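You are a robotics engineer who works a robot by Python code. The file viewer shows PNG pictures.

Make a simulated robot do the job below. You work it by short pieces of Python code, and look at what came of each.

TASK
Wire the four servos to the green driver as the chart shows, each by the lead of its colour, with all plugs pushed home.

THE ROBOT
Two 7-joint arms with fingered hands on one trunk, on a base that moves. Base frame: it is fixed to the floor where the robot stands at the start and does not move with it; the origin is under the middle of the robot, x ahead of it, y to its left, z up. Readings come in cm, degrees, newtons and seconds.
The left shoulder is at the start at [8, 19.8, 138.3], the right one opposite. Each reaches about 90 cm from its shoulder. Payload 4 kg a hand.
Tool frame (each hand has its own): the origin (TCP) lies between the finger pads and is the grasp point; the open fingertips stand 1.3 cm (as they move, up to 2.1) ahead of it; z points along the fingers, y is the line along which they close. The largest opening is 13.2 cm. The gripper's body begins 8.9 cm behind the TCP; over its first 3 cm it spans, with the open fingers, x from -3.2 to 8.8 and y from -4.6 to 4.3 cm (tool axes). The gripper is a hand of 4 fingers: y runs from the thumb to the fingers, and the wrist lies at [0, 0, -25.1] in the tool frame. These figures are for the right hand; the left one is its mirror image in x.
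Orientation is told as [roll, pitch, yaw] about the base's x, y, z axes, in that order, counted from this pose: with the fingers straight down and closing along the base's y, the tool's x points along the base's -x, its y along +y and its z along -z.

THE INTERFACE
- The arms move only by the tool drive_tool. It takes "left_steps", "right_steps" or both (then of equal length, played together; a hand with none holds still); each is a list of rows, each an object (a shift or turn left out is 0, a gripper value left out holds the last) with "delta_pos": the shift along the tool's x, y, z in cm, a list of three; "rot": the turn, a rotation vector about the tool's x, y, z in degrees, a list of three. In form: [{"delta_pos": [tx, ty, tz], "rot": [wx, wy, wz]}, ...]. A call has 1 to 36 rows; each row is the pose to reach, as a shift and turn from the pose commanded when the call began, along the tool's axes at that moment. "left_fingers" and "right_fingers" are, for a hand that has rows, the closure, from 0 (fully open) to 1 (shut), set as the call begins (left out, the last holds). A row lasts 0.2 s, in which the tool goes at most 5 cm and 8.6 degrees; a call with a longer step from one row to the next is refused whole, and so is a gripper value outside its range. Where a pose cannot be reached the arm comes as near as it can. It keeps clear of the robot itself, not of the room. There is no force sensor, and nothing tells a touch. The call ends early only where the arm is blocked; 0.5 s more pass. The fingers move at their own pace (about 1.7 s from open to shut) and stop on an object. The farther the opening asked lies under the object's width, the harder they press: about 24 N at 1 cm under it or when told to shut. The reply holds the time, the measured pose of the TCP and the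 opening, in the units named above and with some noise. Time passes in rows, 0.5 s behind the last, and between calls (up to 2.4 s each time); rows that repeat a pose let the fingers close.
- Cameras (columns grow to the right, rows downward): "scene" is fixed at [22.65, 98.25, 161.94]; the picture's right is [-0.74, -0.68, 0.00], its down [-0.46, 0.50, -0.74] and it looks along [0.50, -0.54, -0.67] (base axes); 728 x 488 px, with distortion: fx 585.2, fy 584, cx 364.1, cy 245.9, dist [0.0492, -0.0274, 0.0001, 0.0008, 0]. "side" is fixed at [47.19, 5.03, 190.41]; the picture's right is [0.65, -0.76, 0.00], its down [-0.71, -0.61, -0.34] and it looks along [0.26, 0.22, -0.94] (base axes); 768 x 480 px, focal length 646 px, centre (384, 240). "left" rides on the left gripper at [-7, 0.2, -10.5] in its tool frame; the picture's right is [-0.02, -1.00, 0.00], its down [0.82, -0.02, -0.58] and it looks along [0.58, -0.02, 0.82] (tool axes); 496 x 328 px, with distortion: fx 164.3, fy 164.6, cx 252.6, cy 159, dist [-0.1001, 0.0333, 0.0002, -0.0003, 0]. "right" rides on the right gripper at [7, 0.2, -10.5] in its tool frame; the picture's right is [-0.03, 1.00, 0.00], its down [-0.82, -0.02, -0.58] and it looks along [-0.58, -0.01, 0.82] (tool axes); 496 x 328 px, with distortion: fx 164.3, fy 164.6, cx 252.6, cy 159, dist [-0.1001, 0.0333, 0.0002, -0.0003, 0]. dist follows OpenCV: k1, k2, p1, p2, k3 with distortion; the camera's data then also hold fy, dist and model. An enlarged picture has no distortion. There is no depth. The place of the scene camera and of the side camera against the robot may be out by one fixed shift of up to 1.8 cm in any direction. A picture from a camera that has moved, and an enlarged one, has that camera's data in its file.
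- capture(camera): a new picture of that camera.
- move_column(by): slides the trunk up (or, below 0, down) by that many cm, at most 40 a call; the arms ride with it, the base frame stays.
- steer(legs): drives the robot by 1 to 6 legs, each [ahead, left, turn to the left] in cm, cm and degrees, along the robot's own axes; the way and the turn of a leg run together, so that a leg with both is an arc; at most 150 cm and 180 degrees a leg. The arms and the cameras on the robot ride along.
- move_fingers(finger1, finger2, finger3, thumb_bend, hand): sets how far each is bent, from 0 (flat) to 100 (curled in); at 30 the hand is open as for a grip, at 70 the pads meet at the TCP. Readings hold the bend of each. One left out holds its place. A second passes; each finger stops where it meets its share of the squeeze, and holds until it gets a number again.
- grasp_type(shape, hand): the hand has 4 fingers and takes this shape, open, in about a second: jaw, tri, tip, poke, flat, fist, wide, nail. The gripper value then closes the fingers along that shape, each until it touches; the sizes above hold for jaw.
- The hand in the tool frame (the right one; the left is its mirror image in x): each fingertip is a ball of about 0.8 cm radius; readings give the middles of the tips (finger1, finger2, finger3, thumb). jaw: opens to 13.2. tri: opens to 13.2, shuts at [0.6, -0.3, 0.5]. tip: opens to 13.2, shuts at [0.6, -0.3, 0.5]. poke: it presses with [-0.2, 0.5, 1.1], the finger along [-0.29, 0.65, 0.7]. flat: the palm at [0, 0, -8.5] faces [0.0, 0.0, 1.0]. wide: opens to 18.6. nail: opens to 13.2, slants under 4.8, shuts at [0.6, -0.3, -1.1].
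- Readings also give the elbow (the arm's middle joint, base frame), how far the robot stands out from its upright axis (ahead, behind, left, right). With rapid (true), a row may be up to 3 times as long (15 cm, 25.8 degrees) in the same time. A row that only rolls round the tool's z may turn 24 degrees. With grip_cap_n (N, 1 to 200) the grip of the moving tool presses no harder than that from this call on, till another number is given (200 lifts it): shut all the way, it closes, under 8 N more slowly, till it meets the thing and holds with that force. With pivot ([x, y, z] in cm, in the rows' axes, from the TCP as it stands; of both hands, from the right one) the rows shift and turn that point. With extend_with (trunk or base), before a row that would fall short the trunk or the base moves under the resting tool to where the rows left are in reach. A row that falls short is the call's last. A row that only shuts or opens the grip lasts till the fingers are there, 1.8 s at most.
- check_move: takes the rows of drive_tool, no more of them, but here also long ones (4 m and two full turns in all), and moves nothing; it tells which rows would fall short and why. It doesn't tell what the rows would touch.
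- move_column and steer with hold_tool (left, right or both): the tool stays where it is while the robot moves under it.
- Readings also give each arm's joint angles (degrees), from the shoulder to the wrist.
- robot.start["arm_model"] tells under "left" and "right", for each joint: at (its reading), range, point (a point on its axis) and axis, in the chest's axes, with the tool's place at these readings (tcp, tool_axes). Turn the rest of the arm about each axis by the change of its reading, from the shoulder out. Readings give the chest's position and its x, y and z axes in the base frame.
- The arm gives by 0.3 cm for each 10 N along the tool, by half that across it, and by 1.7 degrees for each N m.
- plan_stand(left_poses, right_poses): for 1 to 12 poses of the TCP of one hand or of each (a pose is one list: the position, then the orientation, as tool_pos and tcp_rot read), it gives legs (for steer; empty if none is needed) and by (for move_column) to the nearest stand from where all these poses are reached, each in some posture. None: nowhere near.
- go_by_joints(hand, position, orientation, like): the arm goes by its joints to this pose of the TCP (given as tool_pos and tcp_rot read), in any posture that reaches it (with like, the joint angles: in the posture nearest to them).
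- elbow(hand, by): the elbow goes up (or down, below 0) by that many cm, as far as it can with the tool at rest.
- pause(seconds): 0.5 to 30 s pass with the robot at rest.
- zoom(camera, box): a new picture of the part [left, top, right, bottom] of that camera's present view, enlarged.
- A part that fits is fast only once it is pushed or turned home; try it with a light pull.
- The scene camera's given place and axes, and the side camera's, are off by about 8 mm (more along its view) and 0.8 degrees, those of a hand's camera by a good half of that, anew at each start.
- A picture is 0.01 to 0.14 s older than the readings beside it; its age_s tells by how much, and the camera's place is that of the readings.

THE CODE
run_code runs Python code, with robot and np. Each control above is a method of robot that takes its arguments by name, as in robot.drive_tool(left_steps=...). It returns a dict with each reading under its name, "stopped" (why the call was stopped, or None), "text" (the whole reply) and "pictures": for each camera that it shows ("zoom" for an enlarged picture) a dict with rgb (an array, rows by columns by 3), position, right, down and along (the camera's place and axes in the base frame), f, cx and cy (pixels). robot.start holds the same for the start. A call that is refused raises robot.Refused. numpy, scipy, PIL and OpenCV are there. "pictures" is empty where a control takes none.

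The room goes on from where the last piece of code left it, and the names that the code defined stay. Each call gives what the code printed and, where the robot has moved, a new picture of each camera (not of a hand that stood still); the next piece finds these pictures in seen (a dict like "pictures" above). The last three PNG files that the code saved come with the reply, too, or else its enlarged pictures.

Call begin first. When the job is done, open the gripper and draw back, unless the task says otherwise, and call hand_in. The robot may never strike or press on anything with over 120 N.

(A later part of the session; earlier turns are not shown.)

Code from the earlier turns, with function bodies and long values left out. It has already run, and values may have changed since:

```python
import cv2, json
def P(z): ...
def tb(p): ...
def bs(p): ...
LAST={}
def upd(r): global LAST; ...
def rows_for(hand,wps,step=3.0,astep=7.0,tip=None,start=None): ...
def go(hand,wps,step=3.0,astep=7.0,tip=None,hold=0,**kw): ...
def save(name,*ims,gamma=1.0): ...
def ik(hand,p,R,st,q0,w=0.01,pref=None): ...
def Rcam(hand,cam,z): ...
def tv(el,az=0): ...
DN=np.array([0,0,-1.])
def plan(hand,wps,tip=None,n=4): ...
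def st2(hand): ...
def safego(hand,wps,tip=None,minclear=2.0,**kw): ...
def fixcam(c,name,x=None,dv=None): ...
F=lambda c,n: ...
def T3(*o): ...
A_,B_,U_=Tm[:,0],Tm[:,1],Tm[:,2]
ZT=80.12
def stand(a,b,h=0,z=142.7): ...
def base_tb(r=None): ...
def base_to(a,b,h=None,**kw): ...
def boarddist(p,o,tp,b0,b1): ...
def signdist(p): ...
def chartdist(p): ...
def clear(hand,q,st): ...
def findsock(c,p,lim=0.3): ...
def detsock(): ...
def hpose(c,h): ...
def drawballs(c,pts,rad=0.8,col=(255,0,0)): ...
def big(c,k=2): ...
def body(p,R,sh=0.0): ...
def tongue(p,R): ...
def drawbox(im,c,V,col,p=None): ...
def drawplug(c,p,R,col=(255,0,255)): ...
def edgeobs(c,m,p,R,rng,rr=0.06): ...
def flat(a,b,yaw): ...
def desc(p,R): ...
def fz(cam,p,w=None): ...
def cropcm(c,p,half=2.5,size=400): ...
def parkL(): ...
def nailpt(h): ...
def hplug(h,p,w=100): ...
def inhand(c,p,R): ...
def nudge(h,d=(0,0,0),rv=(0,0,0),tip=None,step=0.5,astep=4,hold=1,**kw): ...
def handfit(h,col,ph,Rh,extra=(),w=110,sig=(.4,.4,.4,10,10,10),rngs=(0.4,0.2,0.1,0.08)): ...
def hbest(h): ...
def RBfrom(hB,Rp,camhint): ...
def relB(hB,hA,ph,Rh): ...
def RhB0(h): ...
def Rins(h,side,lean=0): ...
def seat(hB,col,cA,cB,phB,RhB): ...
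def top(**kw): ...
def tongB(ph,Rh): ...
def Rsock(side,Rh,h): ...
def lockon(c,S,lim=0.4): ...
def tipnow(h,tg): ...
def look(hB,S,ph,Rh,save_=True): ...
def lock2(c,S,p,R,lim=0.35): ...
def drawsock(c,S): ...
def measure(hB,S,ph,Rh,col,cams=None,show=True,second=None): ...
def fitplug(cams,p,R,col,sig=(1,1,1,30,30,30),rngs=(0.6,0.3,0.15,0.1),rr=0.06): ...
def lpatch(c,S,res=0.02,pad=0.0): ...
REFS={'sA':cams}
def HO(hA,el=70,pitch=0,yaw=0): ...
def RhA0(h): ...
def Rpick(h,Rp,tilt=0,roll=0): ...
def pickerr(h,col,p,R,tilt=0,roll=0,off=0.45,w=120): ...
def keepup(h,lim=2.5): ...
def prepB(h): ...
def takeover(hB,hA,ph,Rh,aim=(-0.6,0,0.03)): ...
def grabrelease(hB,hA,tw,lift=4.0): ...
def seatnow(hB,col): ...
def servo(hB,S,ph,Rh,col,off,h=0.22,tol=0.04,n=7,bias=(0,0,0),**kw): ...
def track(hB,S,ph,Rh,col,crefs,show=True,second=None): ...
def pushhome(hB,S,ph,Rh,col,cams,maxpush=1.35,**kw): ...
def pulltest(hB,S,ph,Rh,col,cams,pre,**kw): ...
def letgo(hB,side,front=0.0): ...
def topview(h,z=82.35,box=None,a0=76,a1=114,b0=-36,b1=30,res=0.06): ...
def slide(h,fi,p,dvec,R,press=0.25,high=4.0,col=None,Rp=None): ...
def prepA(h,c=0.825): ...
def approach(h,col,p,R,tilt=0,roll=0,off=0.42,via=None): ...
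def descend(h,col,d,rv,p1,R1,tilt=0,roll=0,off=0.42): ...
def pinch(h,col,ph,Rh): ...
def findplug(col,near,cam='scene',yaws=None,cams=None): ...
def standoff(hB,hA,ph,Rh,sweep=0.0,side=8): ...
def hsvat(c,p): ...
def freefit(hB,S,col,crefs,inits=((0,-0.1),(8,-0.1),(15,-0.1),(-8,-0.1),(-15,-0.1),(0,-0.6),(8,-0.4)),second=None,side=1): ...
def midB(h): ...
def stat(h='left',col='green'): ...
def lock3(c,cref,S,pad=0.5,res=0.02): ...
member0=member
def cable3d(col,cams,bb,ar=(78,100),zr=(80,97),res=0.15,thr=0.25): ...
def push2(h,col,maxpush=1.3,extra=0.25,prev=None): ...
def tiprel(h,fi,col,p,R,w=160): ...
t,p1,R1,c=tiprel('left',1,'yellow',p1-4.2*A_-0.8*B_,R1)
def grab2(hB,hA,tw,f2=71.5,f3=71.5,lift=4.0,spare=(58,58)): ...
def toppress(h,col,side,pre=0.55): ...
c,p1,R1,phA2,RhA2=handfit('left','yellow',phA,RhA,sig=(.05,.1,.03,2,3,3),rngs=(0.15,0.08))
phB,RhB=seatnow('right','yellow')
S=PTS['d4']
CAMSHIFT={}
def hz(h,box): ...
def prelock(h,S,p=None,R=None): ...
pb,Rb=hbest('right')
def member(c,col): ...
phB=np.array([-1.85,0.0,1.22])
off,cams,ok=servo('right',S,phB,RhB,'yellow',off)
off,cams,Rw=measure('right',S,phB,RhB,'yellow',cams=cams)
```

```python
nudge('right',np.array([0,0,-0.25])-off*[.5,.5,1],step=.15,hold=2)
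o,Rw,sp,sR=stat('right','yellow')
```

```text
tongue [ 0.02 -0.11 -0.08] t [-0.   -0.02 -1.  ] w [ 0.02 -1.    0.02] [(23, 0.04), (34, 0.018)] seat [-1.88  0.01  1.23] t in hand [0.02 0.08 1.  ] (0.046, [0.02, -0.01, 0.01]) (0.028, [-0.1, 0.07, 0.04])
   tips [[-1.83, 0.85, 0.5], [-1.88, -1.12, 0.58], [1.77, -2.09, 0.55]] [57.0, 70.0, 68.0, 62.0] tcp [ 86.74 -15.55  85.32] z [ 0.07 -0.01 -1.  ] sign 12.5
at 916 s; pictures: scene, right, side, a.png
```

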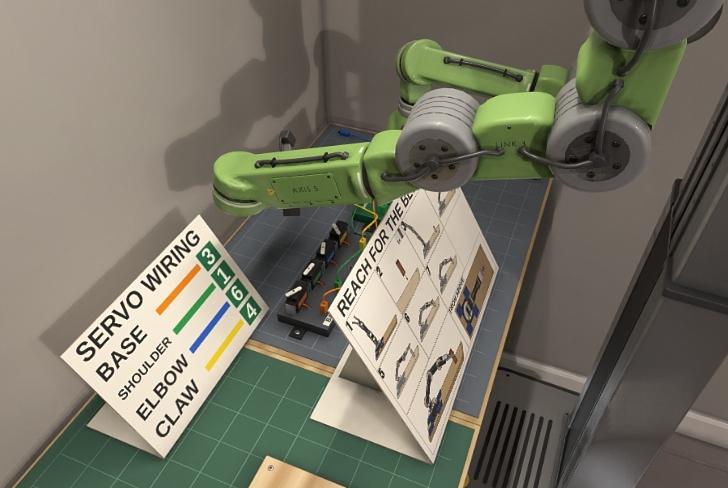

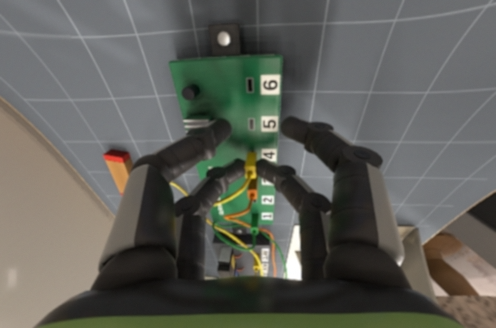

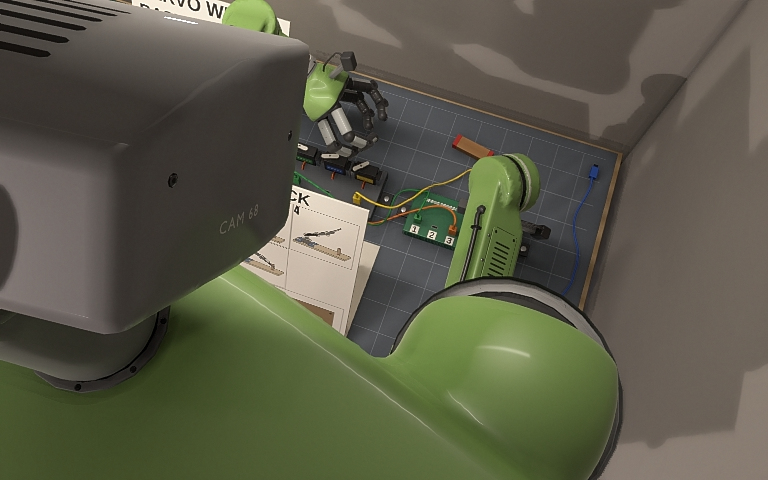

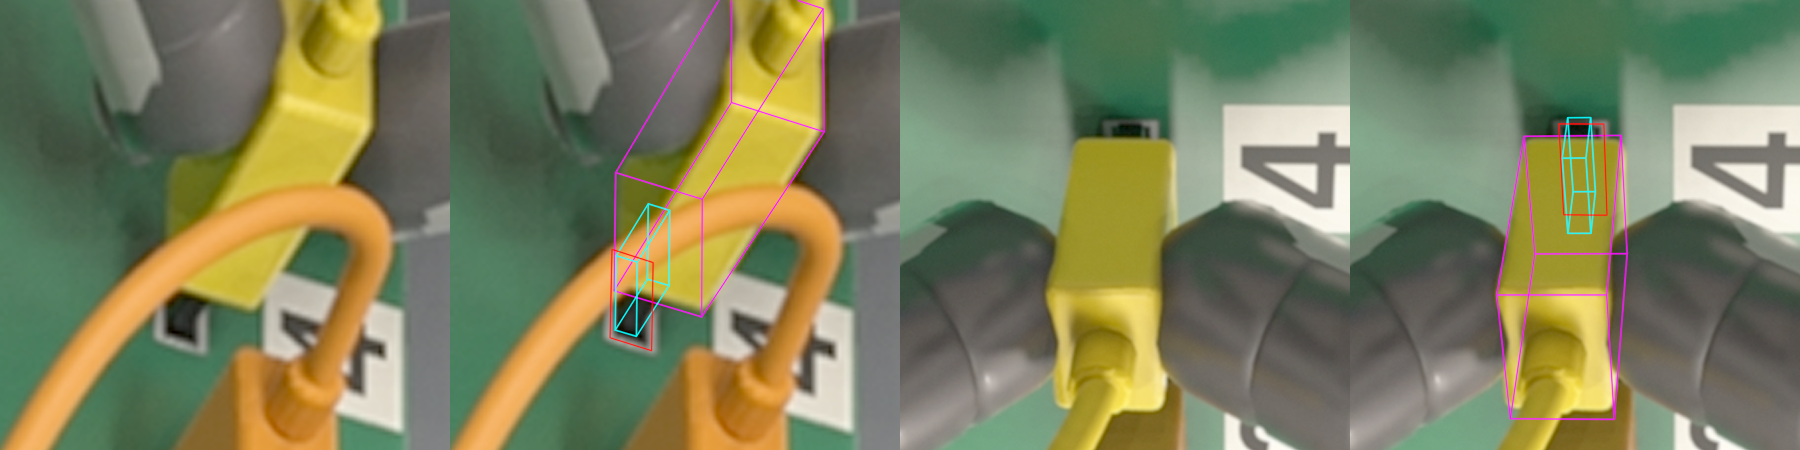

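```python
nudge('right',bs([-0.01,0.09,-0.06]),step=0.1,hold=2)
o,pre=push2('right','yellow',maxpush=1.1);print(tb(o),pre)
```

```text
tongue [ 0.01 -0.1  -0.1 ] t [-0.03 -0.06 -1.  ] w [ 0.04 -1.    0.06] [(21, 0.02), (31, 0.012)] seat [-1.88  0.02  1.23] t in hand [0.05 0.1  0.99] (0.045, [0.02, -0.01, 0.01]) (0.026, [-0.12, 0.03, 0.01])
   tips [[-1.83, 0.85, 0.5], [-1.88, -1.12, 0.58], [1.77, -2.09, 0.55]] [57.0, 70.0, 68.0, 62.0] tcp [ 86.75 -15.36  85.27] z [ 0.07 -0.01 -1.  ] sign 12.4
tongue [-0.02 -0.05 -0.15] t [-0.05 -0.04 -1.  ] w [ 0.03 -1.    0.04] [(22, 0.025), (31, 0.013)] seat [-1.88 -0.01  1.17] t in hand [0.03 0.12 0.99] (0.046, [-0.02, 0.04, -0.04]) (0.032, [-0.07, -0.13, -0.1])
   tips [[-1.79, 0.77, 0.47], [-1.88, -1.12, 0.58], [1.77, -2.09, 0.55]] [57.0, 70.0, 68.0, 62.0] tcp [ 86.68 -15.4   85.13] z [ 0.08 -0.01 -1.  ] sign 12.3
tongue [-0.02 -0.   -0.35] t [-0.03 -0.   -1.  ] w [ 0.02 -1.    0.  ] [(21, 0.024), (28, 0.01)] seat [-1.86 -0.04  1.1 ] t in hand [-0.    0.1   0.99] (0.048, [-0.01, 0.03, -0.03]) (0.056, [-0.04, 0.06, 0.03])
   tips [[-1.79, 0.77, 0.47], [-1.77, -1.19, 0.57], [1.77, -2.09, 0.55]] [57.0, 70.0, 68.0, 62.0] tcp [ 86.68 -15.39  84.87] z [ 0.08 -0.01 -1.  ] sign 12.3
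tongue [-0.02 -0.04 -0.65] t [-0.03 -0.   -1.  ] w [ 0.08 -1.   -0.  ] [(21, 0.024), (27, 0.013)] seat [-1.99 -0.03  1.26] t in hand [-0.01  0.11  0.99] (0.058, [-0.01, 0.03, -0.03]) (0.096, [-0.22, 0.03, -0.01])
   tips [[-1.79, 0.77, 0.47], [-1.77, -1.19, 0.57], [1.77, -2.09, 0.55]] [57.0, 70.0, 68.0, 62.0] tcp [ 86.66 -15.44  84.77] z [ 0.08 -0.01 -1.  ] sign 12.3
tongue [-0.02 -0.06 -0.67] t [-0.01 -0.04 -1.  ] w [ 0.05 -1.    0.04] [(23, 0.018), (31, 0.016)] seat [-1.87 -0.06  0.99] t in hand [0.03 0.09 1.  ] (0.065, [-0.01, 0.03, -0.03]) (0.106, [-0.14, 0.06, 0.03])
   tips [[-1.79, 0.77, 0.47], [-1.77, -1.19, 0.57], [1.77, -2.09, 0.55]] [57.0, 70.0, 68.0, 62.0] tcp [ 86.67 -15.45  84.46] z [ 0.08 -0.01 -1.  ] sign 12.2
[-0.02 -0.06 -0.67] 0.518966545103549
at 921 s; pictures: scene, right, side, a.png
```

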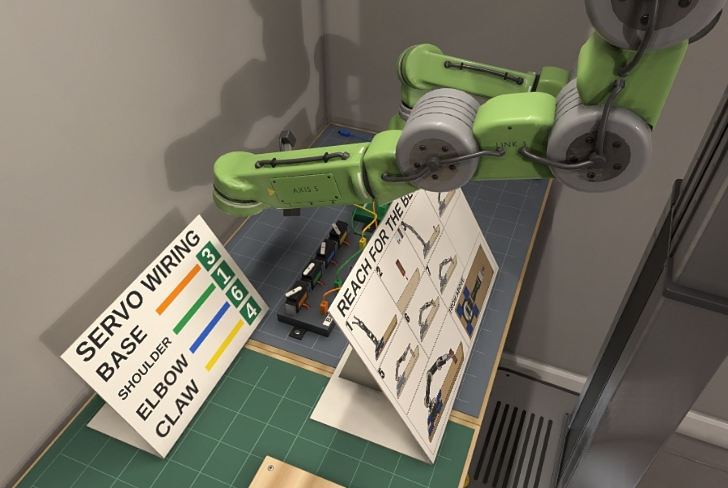

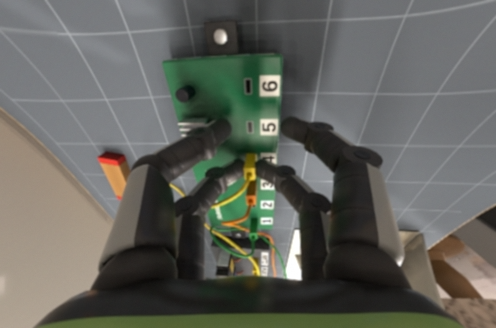

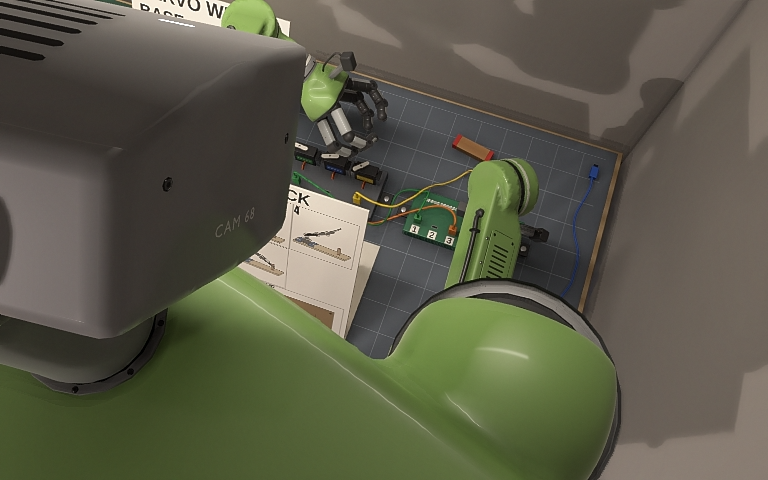

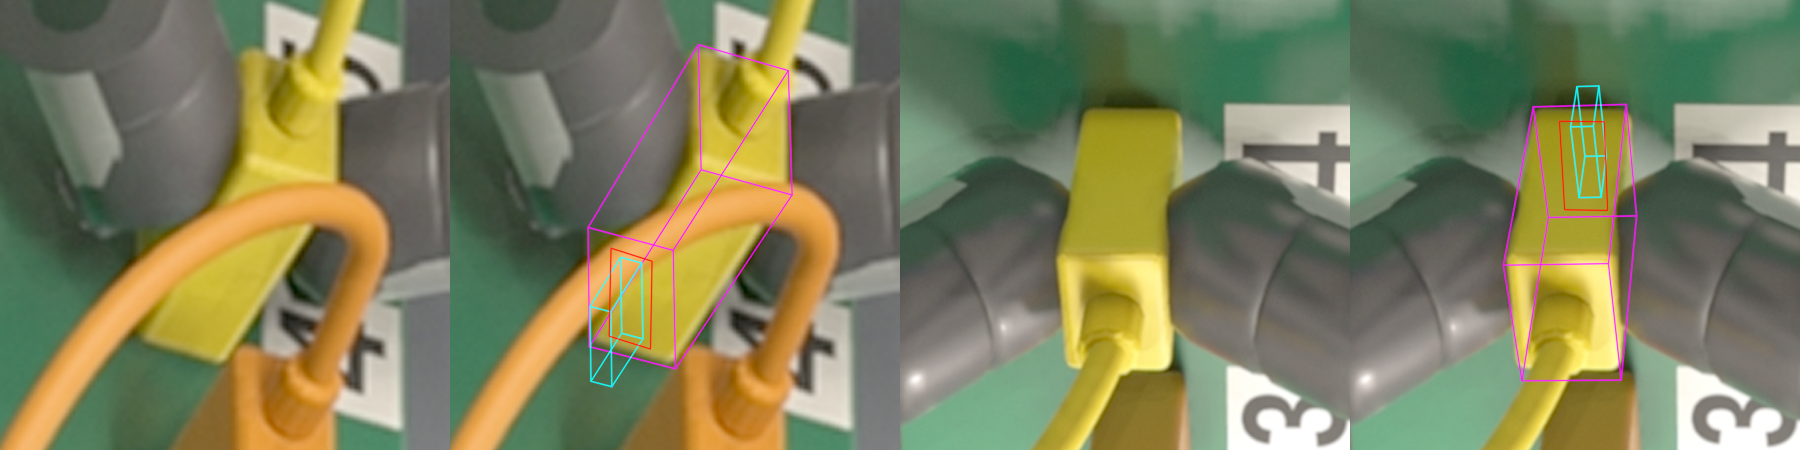

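```python
nudge('right',[0,0,0.25],step=0.1,hold=1)
upd(robot.move_fingers(finger2=64,finger3=64,hand='right'));REFS['d4']=cams
o,Rw,sp,sR=toppress('right','yellow',-1)
nudge('right',bs([0,-0.7,2.5]),step=0.6);nudge('right',bs([0,-2,7]),step=1);st2('right')
c1=hplug('left',S+bs([0,2,1.5]),83);CAMSHIFT.clear()
save('b',big(c1,1.8)['rgb'],gamma=0.7)
```

```text
tongue [ 0.01 -0.07 -0.67] t [-0.   -0.04 -1.  ] w [ 0.02 -1.    0.04] [(33, 0.013), (32, 0.01)] seat [-2.   -0.03  2.98] t in hand [0.03 0.08 1.  ] (0.066, [-0.02, 0.04, -0.04]) (0.034, [-0.06, -0.03, -0.02])
   tips [[-1.84, 1.82, 0.56], [-1.8, -1.8, 0.56], [1.77, -2.09, 0.55]] [57.0, 64.0, 64.0, 62.0] tcp [ 86.46 -15.5   86.3 ] z [ 0.08 -0.01 -1.  ] sign 12.5
balls over the top [ 0.13 -0.56  1.28]
pressed [-0.06 -0.52  0.63] [[-1.87, 0.75, 0.63], [-1.84, -0.78, 0.54]] (12.8, 'arm4')
tongue [-0.   -0.06 -0.67] t [-0.01 -0.04 -1.  ] w [ 0.02 -1.    0.04] [(32, 0.016), (32, 0.009)] seat [-2.43  0.18  3.21] t in hand [0.03 0.08 1.  ] (0.057, [-0.01, 0.03, -0.03]) (0.033, [0.02, 0.04, 0.03])
   tips [[-1.74, 1.92, 0.59], [-1.72, -1.97, 0.59], [1.77, -2.09, 0.55]] [57.0, 63.0, 63.0, 62.0] tcp [ 86.68 -15.95  86.75] z [ 0.07 -0.01 -1.  ] sign 13.0
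right tcp [ 86.94 -18.64  96.09] q [   1.  -28.   55.   84.   50. -136. -131.] chest z 141.82 ('right', (8.9, 'cam'))
at 936 s; pictures: scene, right, side, a.png, b.png
```

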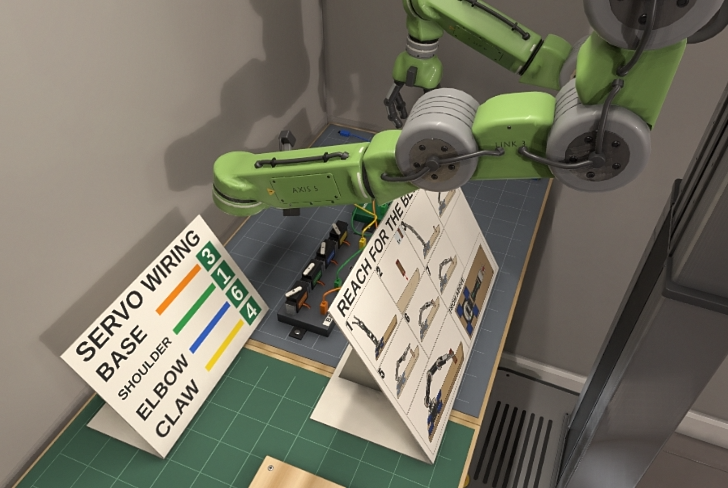

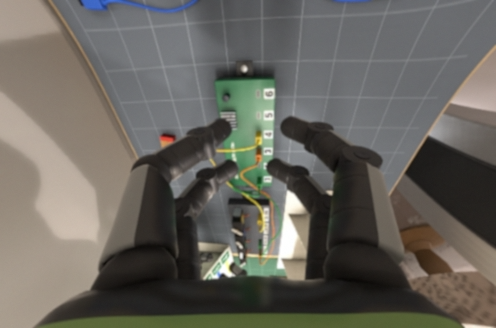

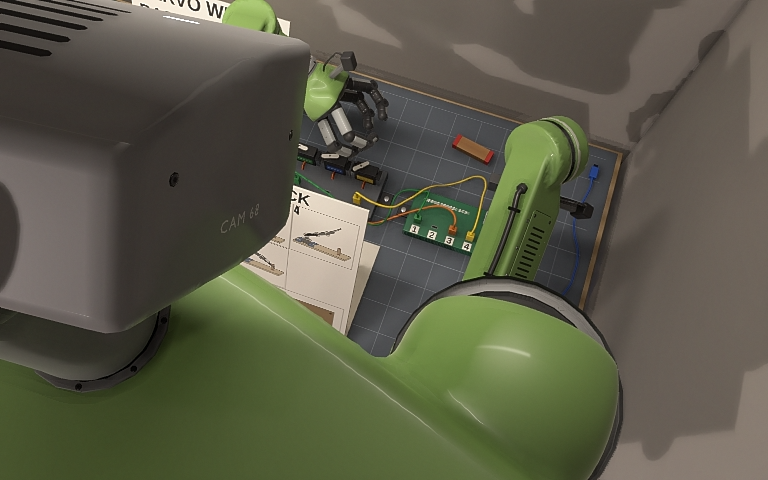

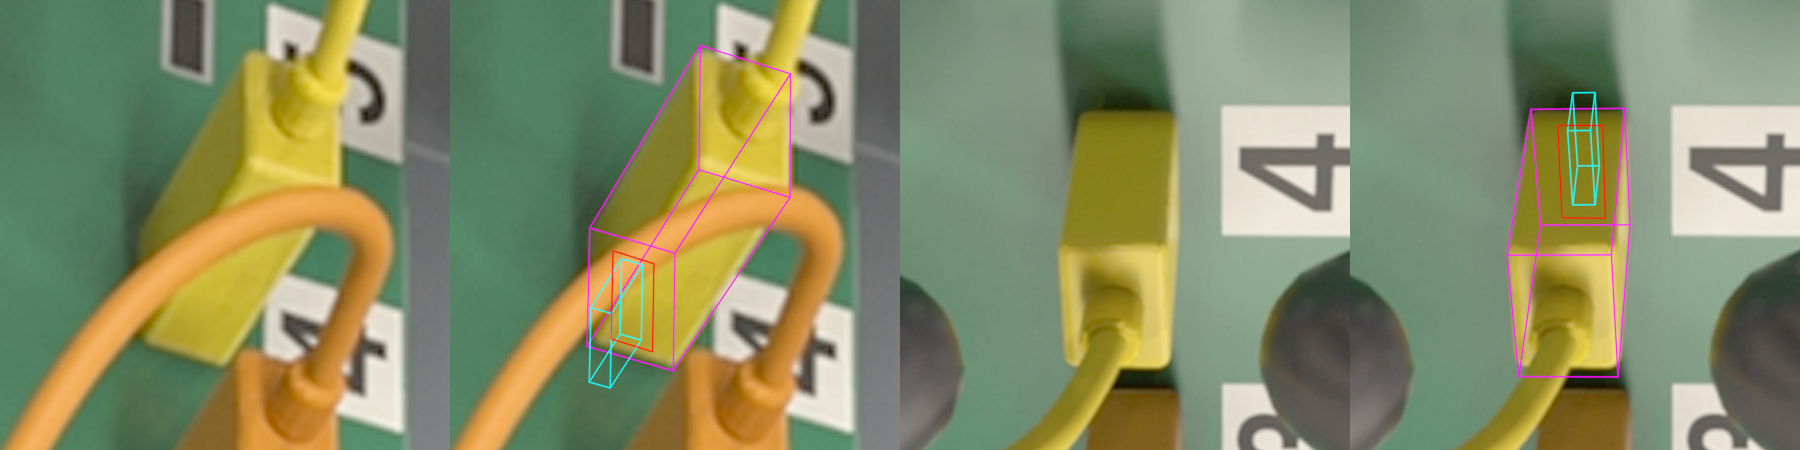

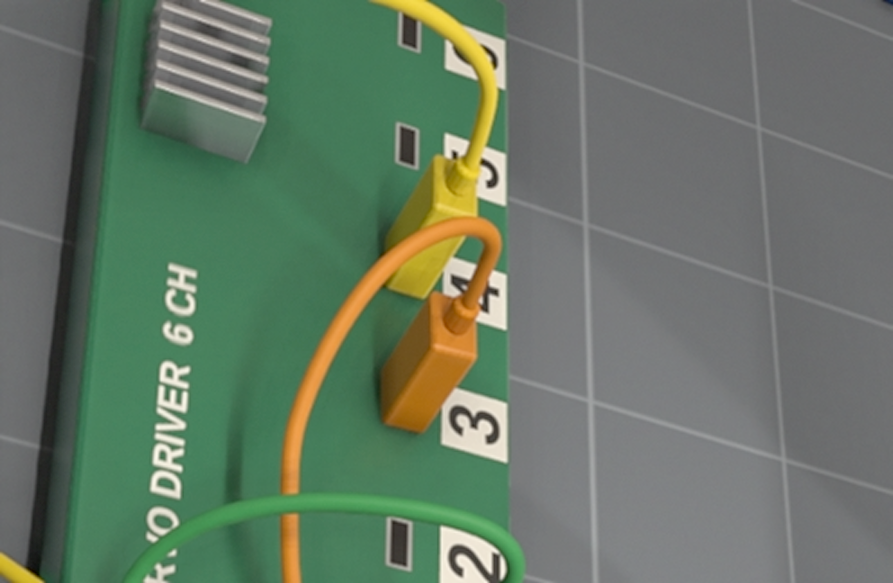

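```python
wl=[(bs([95,10,100]),None),(bs([96,10,101]),Rcam('left',[1,-.3,0],[0,-.2,-1])),(bs([96,14,102]),Rcam('left',[0,-1,0],DN)),(bs([93,19,105]),Rcam('left',[-1,0,0],tv(85)))]
safego('left',wl,step=3);top();keepup('left',6);st2('left');prepB('left')
RN=Rcam('right',[1,0,0],DN)
for a in (26,30,34):
    st=stand(a,3,-1.9,z=142);q=np.array([0,-40,75,75,60,-140,120.])
    for pp in [(66,-22,100),(63,-25.5,90),(63,-25.5,81.6),(59,-26,80)]:
        q,e=ik('right',bs(pp),RN,st,q)
        print(a,pp,q.round(0),round(e,2),min(clear('right',q,st).items(),key=lambda x:x[1][0]))
for (ba,bb,hd,zz) in [(48,-4,-2,142),(48,-4,-15,142),(48,-3,-15,136),(48,-2,-25,138)]:
    st=stand(ba,bb,hd,z=zz)
    for (a,b,yaw) in [(98,-20,-80),(100,-23,-70),(103,-24,-65)]:
        p_,R_=flat(a,b,yaw);RP=Rpick('left',R_,6,0);q=np.array([-20,0,70,10,30,-100,-110.])
        for dz in (11,0):
            q,e=ik('left',p_+0.42*R_[:,0]+[0,0,dz-0.42]-RP@nailpt('left'),RP,st,q)
        print((ba,bb,hd,zz),(a,b),q.round(0),round(e,2),min(clear('left',q,st).items(),key=lambda x:x[1][0]))
print([j['range'] for j in robot.start['arm_model']['left']['joints']] if 'joints' in robot.start['arm_model']['left'] else robot.start['arm_model']['left'].keys())
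```

```text
chest 142.92
left tcp [ 93.02  18.87 107.61] q [  -4.  -24.   82.   61.   61. -149.  -23.] chest z 142.92 ('sign', (11.8, 'cam'))
[[-1.81, -2.04, -2.89], [1.81, 2.99, 0.51], [1.78, -3.01, 0.45], [-1.86, -4.9, 0.63]]
26 (66, -22, 100) [   7.  -38.   78.   69.   55. -141.  136.] 0.0 ('right', (9.2, 'knuckle'))
26 (63, -25.5, 90) [  14.  -37.   61.   72.   41. -120.  115.] 0.0 ('right', (5.7, 'knuckle'))
26 (63, -25.5, 81.6) [  14.  -29.   49.   66.   32. -103.  106.] 0.0 ('right', (5.7, 'knuckle'))
26 (59, -26, 80) [ 17. -35.  47.  70.  30. -99. 101.] 0.0 ('right', (5.2, 'knuckle'))
30 (66, -22, 100) [   8.  -48.   79.   78.   55. -141.  135.] 0.0 ('right', (9.2, 'knuckle'))
30 (63, -25.5, 90) [  16.  -45.   61.   80.   41. -120.  113.] 0.0 ('right', (5.7, 'knuckle'))
30 (63, -25.5, 81.6) [  16.  -37.   49.   73.   32. -103.  104.] 0.0 ('right', (5.7, 'knuckle'))
30 (59, -26, 80) [ 20. -42.  47.  76.  30. -98.  98.] 0.0 ('right', (5.2, 'knuckle'))
34 (66, -22, 100) [   9.  -57.   78.   88.   55. -141.  133.] 0.0 ('right', (9.2, 'knuckle'))
34 (63, -25.5, 90) [  19.  -51.   59.   89.   40. -119.  109.] 0.0 ('right', (5.7, 'knuckle'))
34 (63, -25.5, 81.6) [  19.  -43.   48.   80.   32. -102.  100.] 0.0 ('right', (5.7, 'knuckle'))
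34 (59, -26, 80) [ 25. -47.  45.  83.  29. -97.  93.] 0.0 ('right', (5.2, 'knuckle'))
(48, -4, -2, 142) (98, -20) [ -38.   55.  -12.   19.   23.  -66. -114.] 0.7 ('sign', (8.2, 'arm3'))
(48, -4, -2, 142) (100, -23) [ -39.   56.  -12.   19.   20.  -61. -104.] 2.79 ('sign', (8.8, 'arm3'))
(48, -4, -2, 142) (103, -24) [ -38.   56.  -12.   19.   18.  -58. -101.] 4.62 ('back', (7.8, 'knuckle'))
(48, -4, -15, 142) (98, -20) [ -26.   25.   32.   10.   25.  -73. -110.] 0.0 ('sign', (7.1, 'arm3'))
(48, -4, -15, 142) (100, -23) [ -27.   51.   -5.   16.   22.  -67. -101.] 0.01 ('right', (8.0, 'knuckle'))
(48, -4, -15, 142) (103, -24) [-26.  56. -12.  19.  20. -63. -98.] 1.69 ('back', (6.0, 'knuckle'))
(48, -3, -15, 136) (98, -20) [ -27.   17.   49.    9.   28.  -83. -105.] 0.0 ('sign', (3.6, 'arm3'))
(48, -3, -15, 136) (100, -23) [-28.  32.  31.   8.  26. -79. -96.] 0.0 ('sign', (6.6, 'arm2'))
(48, -3, -15, 136) (103, -24) [-27.  54.   0.  14.  24. -75. -93.] 0.0 ('back', (5.0, 'knuckle'))
(48, -2, -25, 138) (98, -20) [ -18.    8.   55.   11.   27.  -82. -105.] 0.0 ('sign', (4.1, 'arm3'))
(48, -2, -25, 138) (100, -23) [-19.  22.  41.   8.  25. -78. -95.] 0.0 ('sign', (7.0, 'arm2'))
(48, -2, -25, 138) (103, -24) [-18.  36.  24.   9.  24. -75. -92.] 0.0 ('back', (5.0, 'knuckle'))
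dict_keys(['at', 'range', 'point', 'axis', 'slides', 'tcp', 'tool_axes'])
at 951 s; pictures: scene, right, left, side
```

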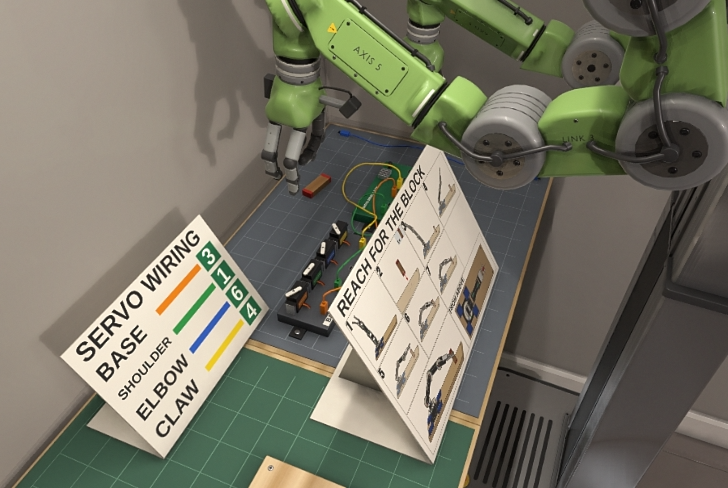

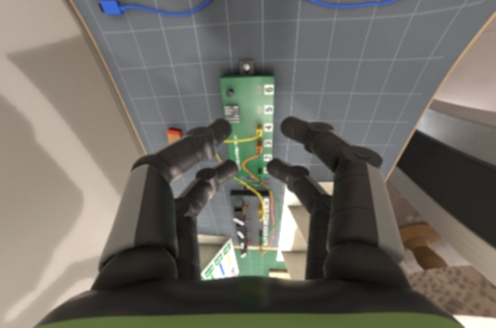

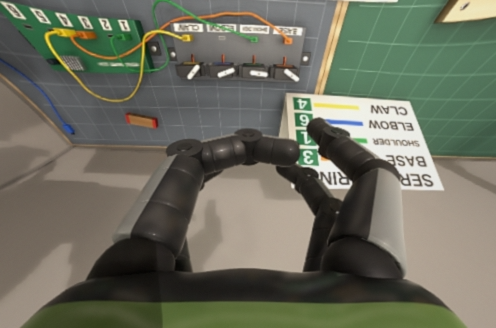

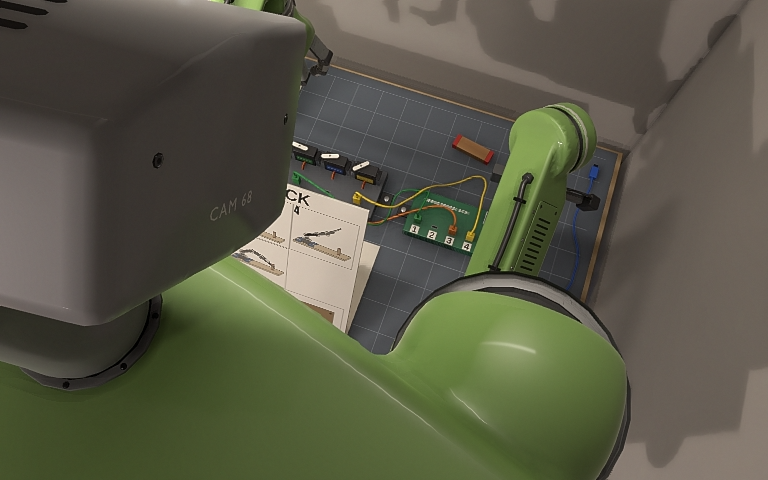

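```python
print(robot.start['arm_model']['right']['range'])
w=[(bs([85,-18,102]),Rcam('right',[-1,0,0],DN)),(bs([85,-19,102]),Rcam('right',[0,1,0],DN)),(bs([84,-21,102]),RN)]
safego('right',w,step=3);st2('right')
upd(robot.drive_tool(right_steps=[{}],grip_cap_n=200));upd(robot.grasp_type(shape='jaw',hand='right'))
base_to(27,3.0,hold_tool='left');print(LAST['stopped']);st2('left');st2('right')
pN,RNp,cN=findplug('blue',(61,-31,180),cam='scene')
c=hplug('right',pN,160)
save('a',drawplug(cropcm(cN,pN,4,400),pN,RNp),drawplug(big(c,1.2),pN,RNp),gamma=0.7)
```

```text
[[-107.0, 107.0], [-66.0, 124.0], [-26.0, 95.0], [2.0, 147.0], [-164.0, 164.0], [-164.0, 164.0], [-172.0, 172.0]]
right tcp [ 83.8  -21.07 102.07] q [   6.  -49.   96.   61.   53. -138.  135.] chest z 141.05 ('right', (10.0, 'knuckle'))
base [26.66  2.8  -1.88]
None
left tcp [ 93.26  18.87 107.87] q [  -2.   29.   49.   31.   47. -131.  -39.] chest z 140.9 ('sign', (11.8, 'cam'))
right tcp [ 66.27 -21.08 102.22] q [   6.  -49.   96.   61.   53. -138.  135.] chest z 140.9 ('right', (10.2, 'knuckle'))
blue pos [ 61.01 -31.05  80.55] t [-1.   -0.01 -0.  ] n [-0.  0.  1.] [(41, 0.009)]
at 965 s; pictures: scene, right, left, side, a.png
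```

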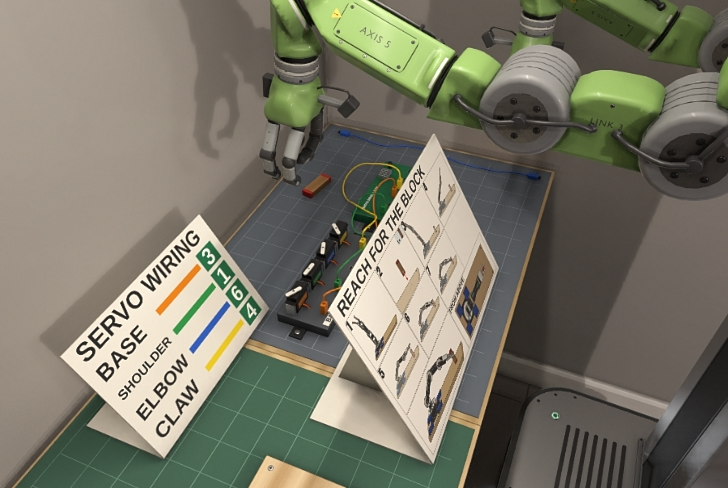

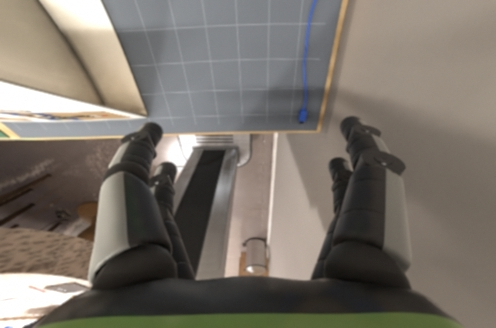

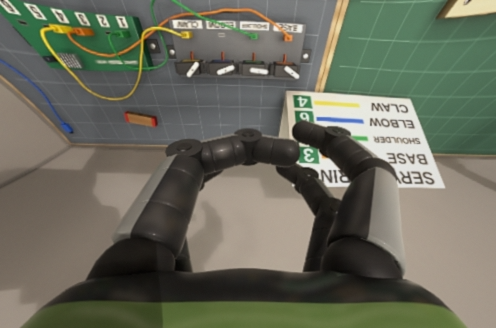

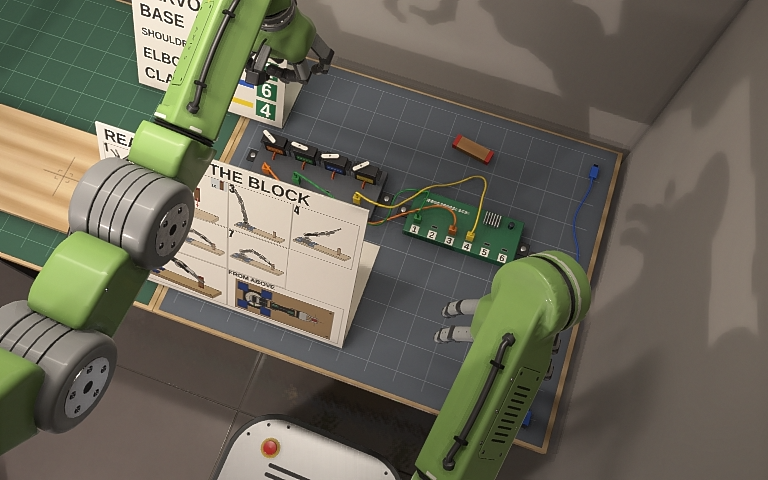

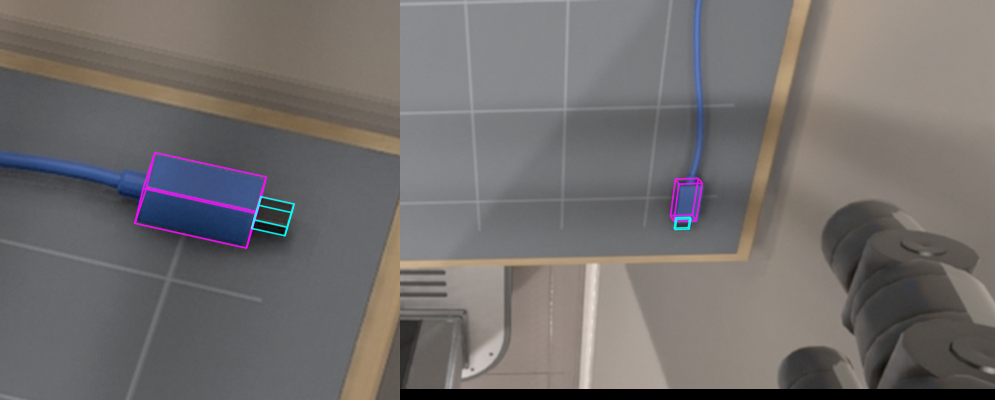

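```python
upd(robot.pause(seconds=0.5));tip=np.array(LAST['right_fingertips'][1],float);print(LAST['right_fingertips']);y=tb(pN)
safego('right',[(bs([y[0]+0.2,-32.2,92]),RN),(bs([y[0]+0.2,-32.5,85]),RN)],tip=tip,step=2,hold=1);st2('right');st2('left')
t,p1,R1,c=tiprel('right',1,'blue',pN,RNp)
nudge('right',p1+bs([0.15,-1.7,0])+[0,0,ZT+2.2-p1[2]]-t,step=0.8,hold=2)
t,p1,R1,c=tiprel('right',1,'blue',p1,R1)
nudge('right',p1+bs([0.15,-1.7,0])+[0,0,ZT+1.0-p1[2]]-t,step=0.4,hold=2)
t,p1,R1,c=tiprel('right',1,'blue',p1,R1)
nudge('right',bs([0.4,5.5,np.clip(ZT+0.97-t[2],-0.2,0.2)]),step=0.4,hold=1)
t,p1,R1,c=tiprel('right',1,'blue',p1+5.2*B_+0.3*A_,R1)
nudge('right',bs([0,-0.6,0.3]),step=0.4);nudge('right',[0,0,7],step=1,hold=1)
t,pN,RNp,c=tiprel('right',1,'blue',p1,R1);st2('right');st2('left')
save('a',drawplug(big(c,1.5),pN,RNp),gamma=0.7)
```

```text
[[1.82, 7.38, 0.53], [-1.89, 7.45, 0.49], [-1.79, -7.48, 0.52], [1.77, -7.34, 0.47]]
STOPPED: stopped in row 2 (right hand): the arm was blocked (arm near the robot's body); the commanded pose is now the measured one
Traceback (most recent call last):
  File "code175", line 2, in <module>
    safego('right',[(bs([y[0]+0.2,-32.2,92]),RN),(bs([y[0]+0.2,-32.5,85]),RN)],tip=tip,step=2,hold=1);st2('right');st2('left')
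    ~~~~~~^^^^^^^^^^^^^^^^^^^^^^^^^^^^^^^^^^^^^^^^^^^^^^^^^^^^^^^^^^^^^^^^^^^^^^^^^^^^^^^^^^^^^^^^^^^
  File "code28", line 27, in safego
    if r['stopped']: raise RuntimeError(r['stopped'])
                     ^^^^^^^^^^^^^^^^^^^^^^^^^^^^^^^^
RuntimeError: stopped in row 2 (right hand): the arm was blocked (arm near the robot's body); the commanded pose is now the measured one
at 966 s; pictures: scene, right, side
```

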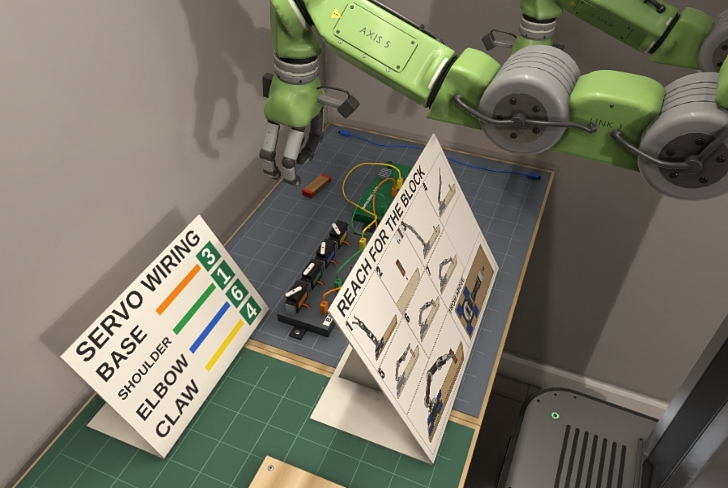

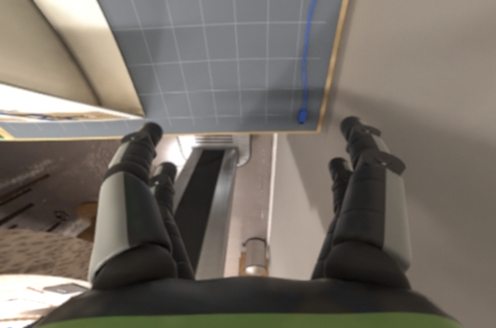

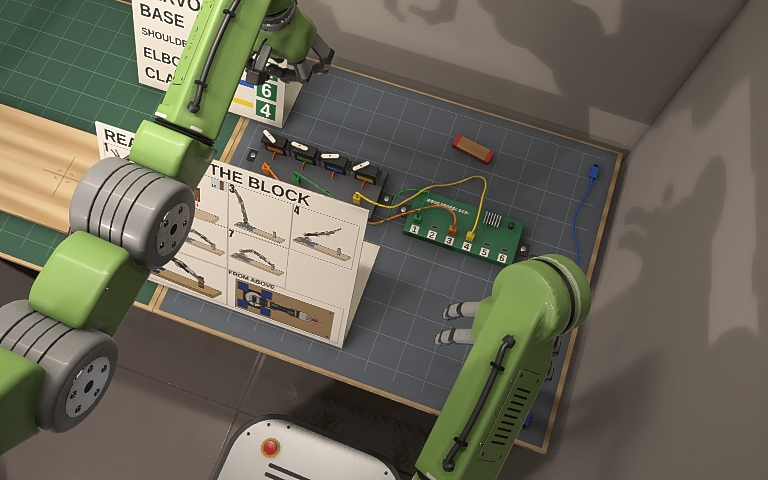

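```python
st2('right');print(LAST['right_elbow'] if 'right_elbow' in LAST else [k for k in LAST])
w=[(bs([y[0]+0.2,-32.2,92]),RN),(bs([y[0]+0.2,-32.5,85]),RN)]
rows=rows_for('right',w,2,7,tip)
print(robot.check_move(right_steps=rows)['text'][:600])
upd(robot.elbow(hand='right',by=-5));st2('right')
rows=rows_for('right',w,2,7,tip)
print(robot.check_move(right_steps=rows)['text'][:600])
```

```text
right tcp [ 66.09 -21.25 101.47] q [   6.  -50.   96.   62.   52. -137.  134.] chest z 140.91 ('right', (10.0, 'knuckle'))
[39.67, -3.3, 120.91]
every row is in reach
right fingertips at the last pose, as now bent (base frame): [[72.2, -7.0, 85.1], [68.9, -8.3, 85.0], [63.5, 5.6, 84.9], [66.9, 6.8, 85.1]]
right tcp [ 66.09 -21.25 101.48] q [   6.  -50.   96.   62.   52. -137.  134.] chest z 140.91 ('right', (10.0, 'knuckle'))
every row is in reach
right fingertips at the last pose, as now bent (base frame): [[72.2, -7.0, 85.1], [68.9, -8.3, 85.0], [63.5, 5.5, 84.9], [66.9, 6.8, 85.1]]
at 967 s; pictures: scene, side
```

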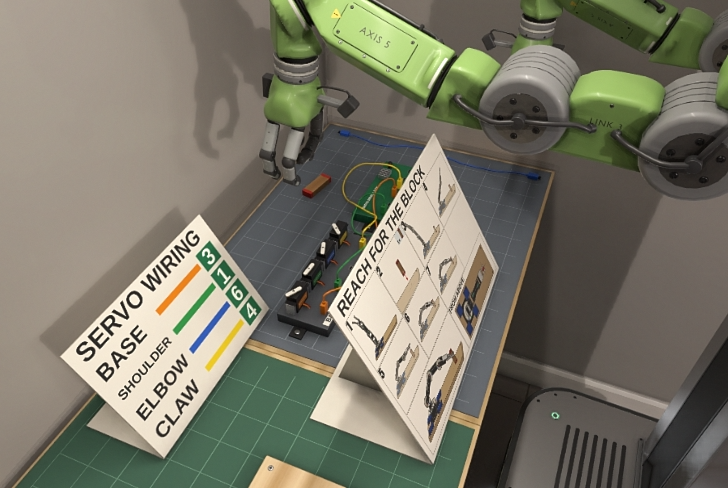

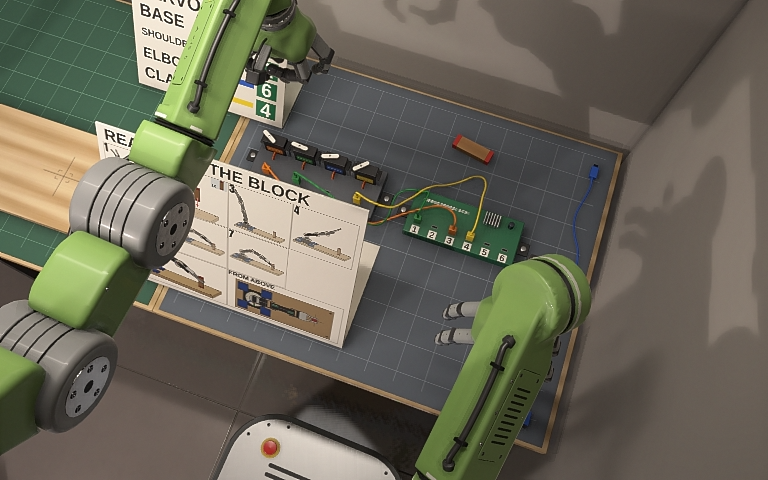

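```python
r=go('right',[(bs([71,-22,100]),RN),(bs([71,-24,92]),RN)],step=1.5,hold=1);print(r['stopped']);st2('right');st2('left')
if not r['stopped']:
    upd(robot.elbow(hand='right',by=4));st2('right')
    print(plan('right',[(bs([y[0]+0.2,-32.5,85]),RN),(bs([y[0]+0.2,-32.5,81]),RN)],tip=tip))
```

```text
None
right tcp [ 70.91 -24.01  92.07] q [   9.  -29.   75.   50.   41. -119.  119.] chest z 140.91 ('right', (7.2, 'knuckle'))
left tcp [ 93.29  18.85 107.85] q [  -2.   29.   49.   31.   47. -131.  -38.] chest z 140.91 ('sign', (11.8, 'cam'))
right tcp [ 70.88 -23.99  92.03] q [   9.  -31.   83.   37.   34. -108.  113.] chest z 143.34 ('right', (7.1, 'knuckle'))
   [   9.  -33.   95.   20.   31. -100.  110.] 0.0 ('right', (7.2, 'knuckle'))
   [ 14. -49.  95.  27.  25. -86.  99.] 0.0 ('right', (6.1, 'knuckle'))
   [ 14. -42.  95.  10.  21. -74.  95.] 0.0 ('right', (6.1, 'knuckle'))
[ 13.83 -42.24  95.    10.48  20.78 -74.46  95.23]
at 971 s; pictures: scene, right, side
```

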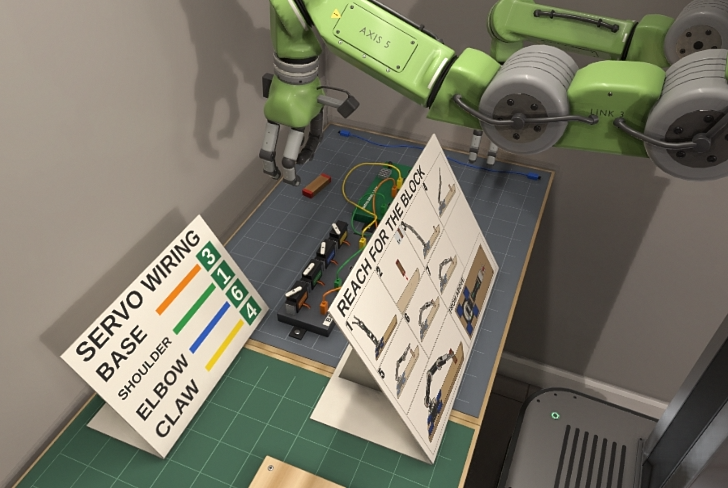

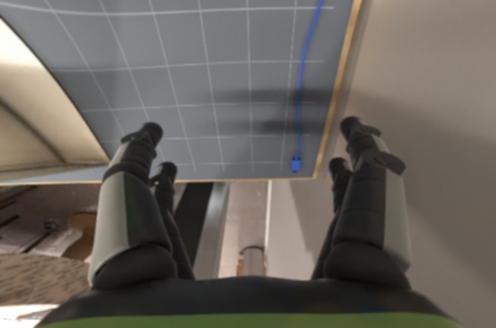

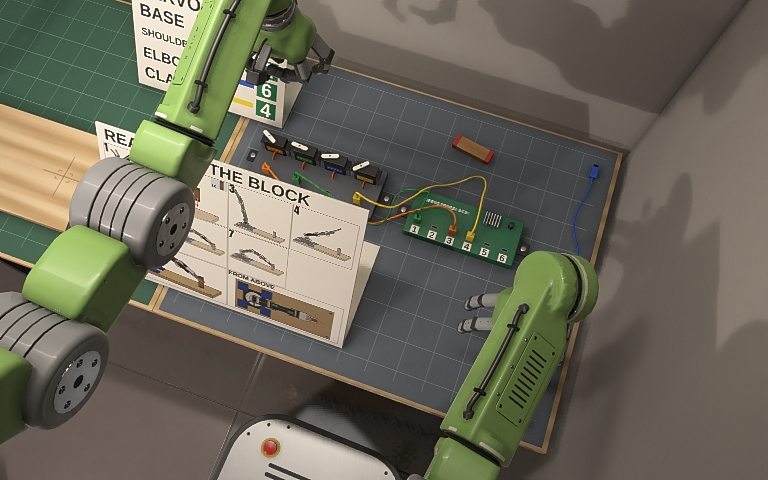

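```python
safego('left',[(bs([91,19,107.5]),None)],step=2)
base_to(22.5,3.0,hold_tool='left');print(LAST['stopped']);st2('left');st2('right')
safego('right',[(bs([y[0]+0.2,-32.5,85]),RN)],tip=tip,step=1.5,hold=1);st2('right');st2('left')
t,p1,R1,c=tiprel('right',1,'blue',pN,RNp)
nudge('right',p1+bs([0.15,-1.7,0])+[0,0,ZT+2.2-p1[2]]-t,step=0.8,hold=2)
t,p1,R1,c=tiprel('right',1,'blue',p1,R1)
nudge('right',p1+bs([0.15,-1.7,0])+[0,0,ZT+1.0-p1[2]]-t,step=0.4,hold=2)
t,p1,R1,c=tiprel('right',1,'blue',p1,R1)
nudge('right',bs([0.4,5.5,np.clip(ZT+0.97-t[2],-0.2,0.2)]),step=0.4,hold=1)
t,p1,R1,c=tiprel('right',1,'blue',p1+5.2*B_+0.3*A_,R1)
nudge('right',bs([0,-0.6,0.3]),step=0.4);nudge('right',[0,0,7],step=1,hold=1)
t,pN,RNp,c=tiprel('right',1,'blue',p1,R1);st2('right');st2('left')
save('a',drawplug(big(c,1.5),pN,RNp),gamma=0.7)
```

```text
base [22.89  2.96 -1.58]
None
left tcp [ 91.1   19.04 107.54] q [  -2.   36.   35.   36.   44. -126.  -42.] chest z 143.26 ('sign', (10.5, 'cam'))
right tcp [ 66.8  -23.88  92.35] q [   9.  -32.   84.   37.   35. -108.  114.] chest z 143.26 ('right', (7.1, 'knuckle'))
right tcp [ 63.07 -25.11  85.42] q [ 12. -34.  76.  39.  29. -97. 105.] chest z 143.22 ('right', (6.0, 'knuckle'))
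left tcp [ 90.97  19.07 107.61] q [  -2.   36.   35.   36.   44. -126.  -42.] chest z 143.22 ('sign', (10.4, 'cam'))
pos [ 60.98 -31.2   80.55] t [-1.    0.01 -0.  ] n [-0.  0.  1.] [(41, 0.006)] tip-plug [ 0.18 -1.26  4.5 ] height cam 4.92 reading 4.81
pos [ 61.07 -30.97  80.54] t [-1.  0. -0.] n [-0.  0.  1.] [(40, 0.012)] tip-plug [ 0.1  -1.79  1.69] height cam 2.11 reading 2.23
pos [ 61.29 -30.97  80.54] t [-1.    0.01 -0.  ] n [-0.  0.  1.] [(33, 0.015)] tip-plug [ 0.05 -1.63  0.3 ] height cam 0.72 reading 0.95
pos [ 61.25 -25.7   80.54] t [-0.97  0.23 -0.  ] n [-0.  0.  1.] [(38, 0.009)] tip-plug [ 0.11 -1.52  0.71] height cam 1.13 reading 1.14
pos [ 61.38 -25.69  80.54] t [-0.97  0.26 -0.  ] n [-0. -0.  1.] [(42, 0.014)] tip-plug [ 0.37 -2.11  8.12] height cam 8.55 reading 8.50
right tcp [ 63.69 -20.47  89.12] q [   4.  -40.   84.   41.   32. -102.  115.] chest z 143.22 ('right', (10.6, 'knuckle'))
left tcp [ 90.96  19.08 107.61] q [  -2.   36.   35.   36.   44. -126.  -42.] chest z 143.22 ('sign', (10.4, 'cam'))
at 984 s; pictures: scene, right, left, side, a.png
```

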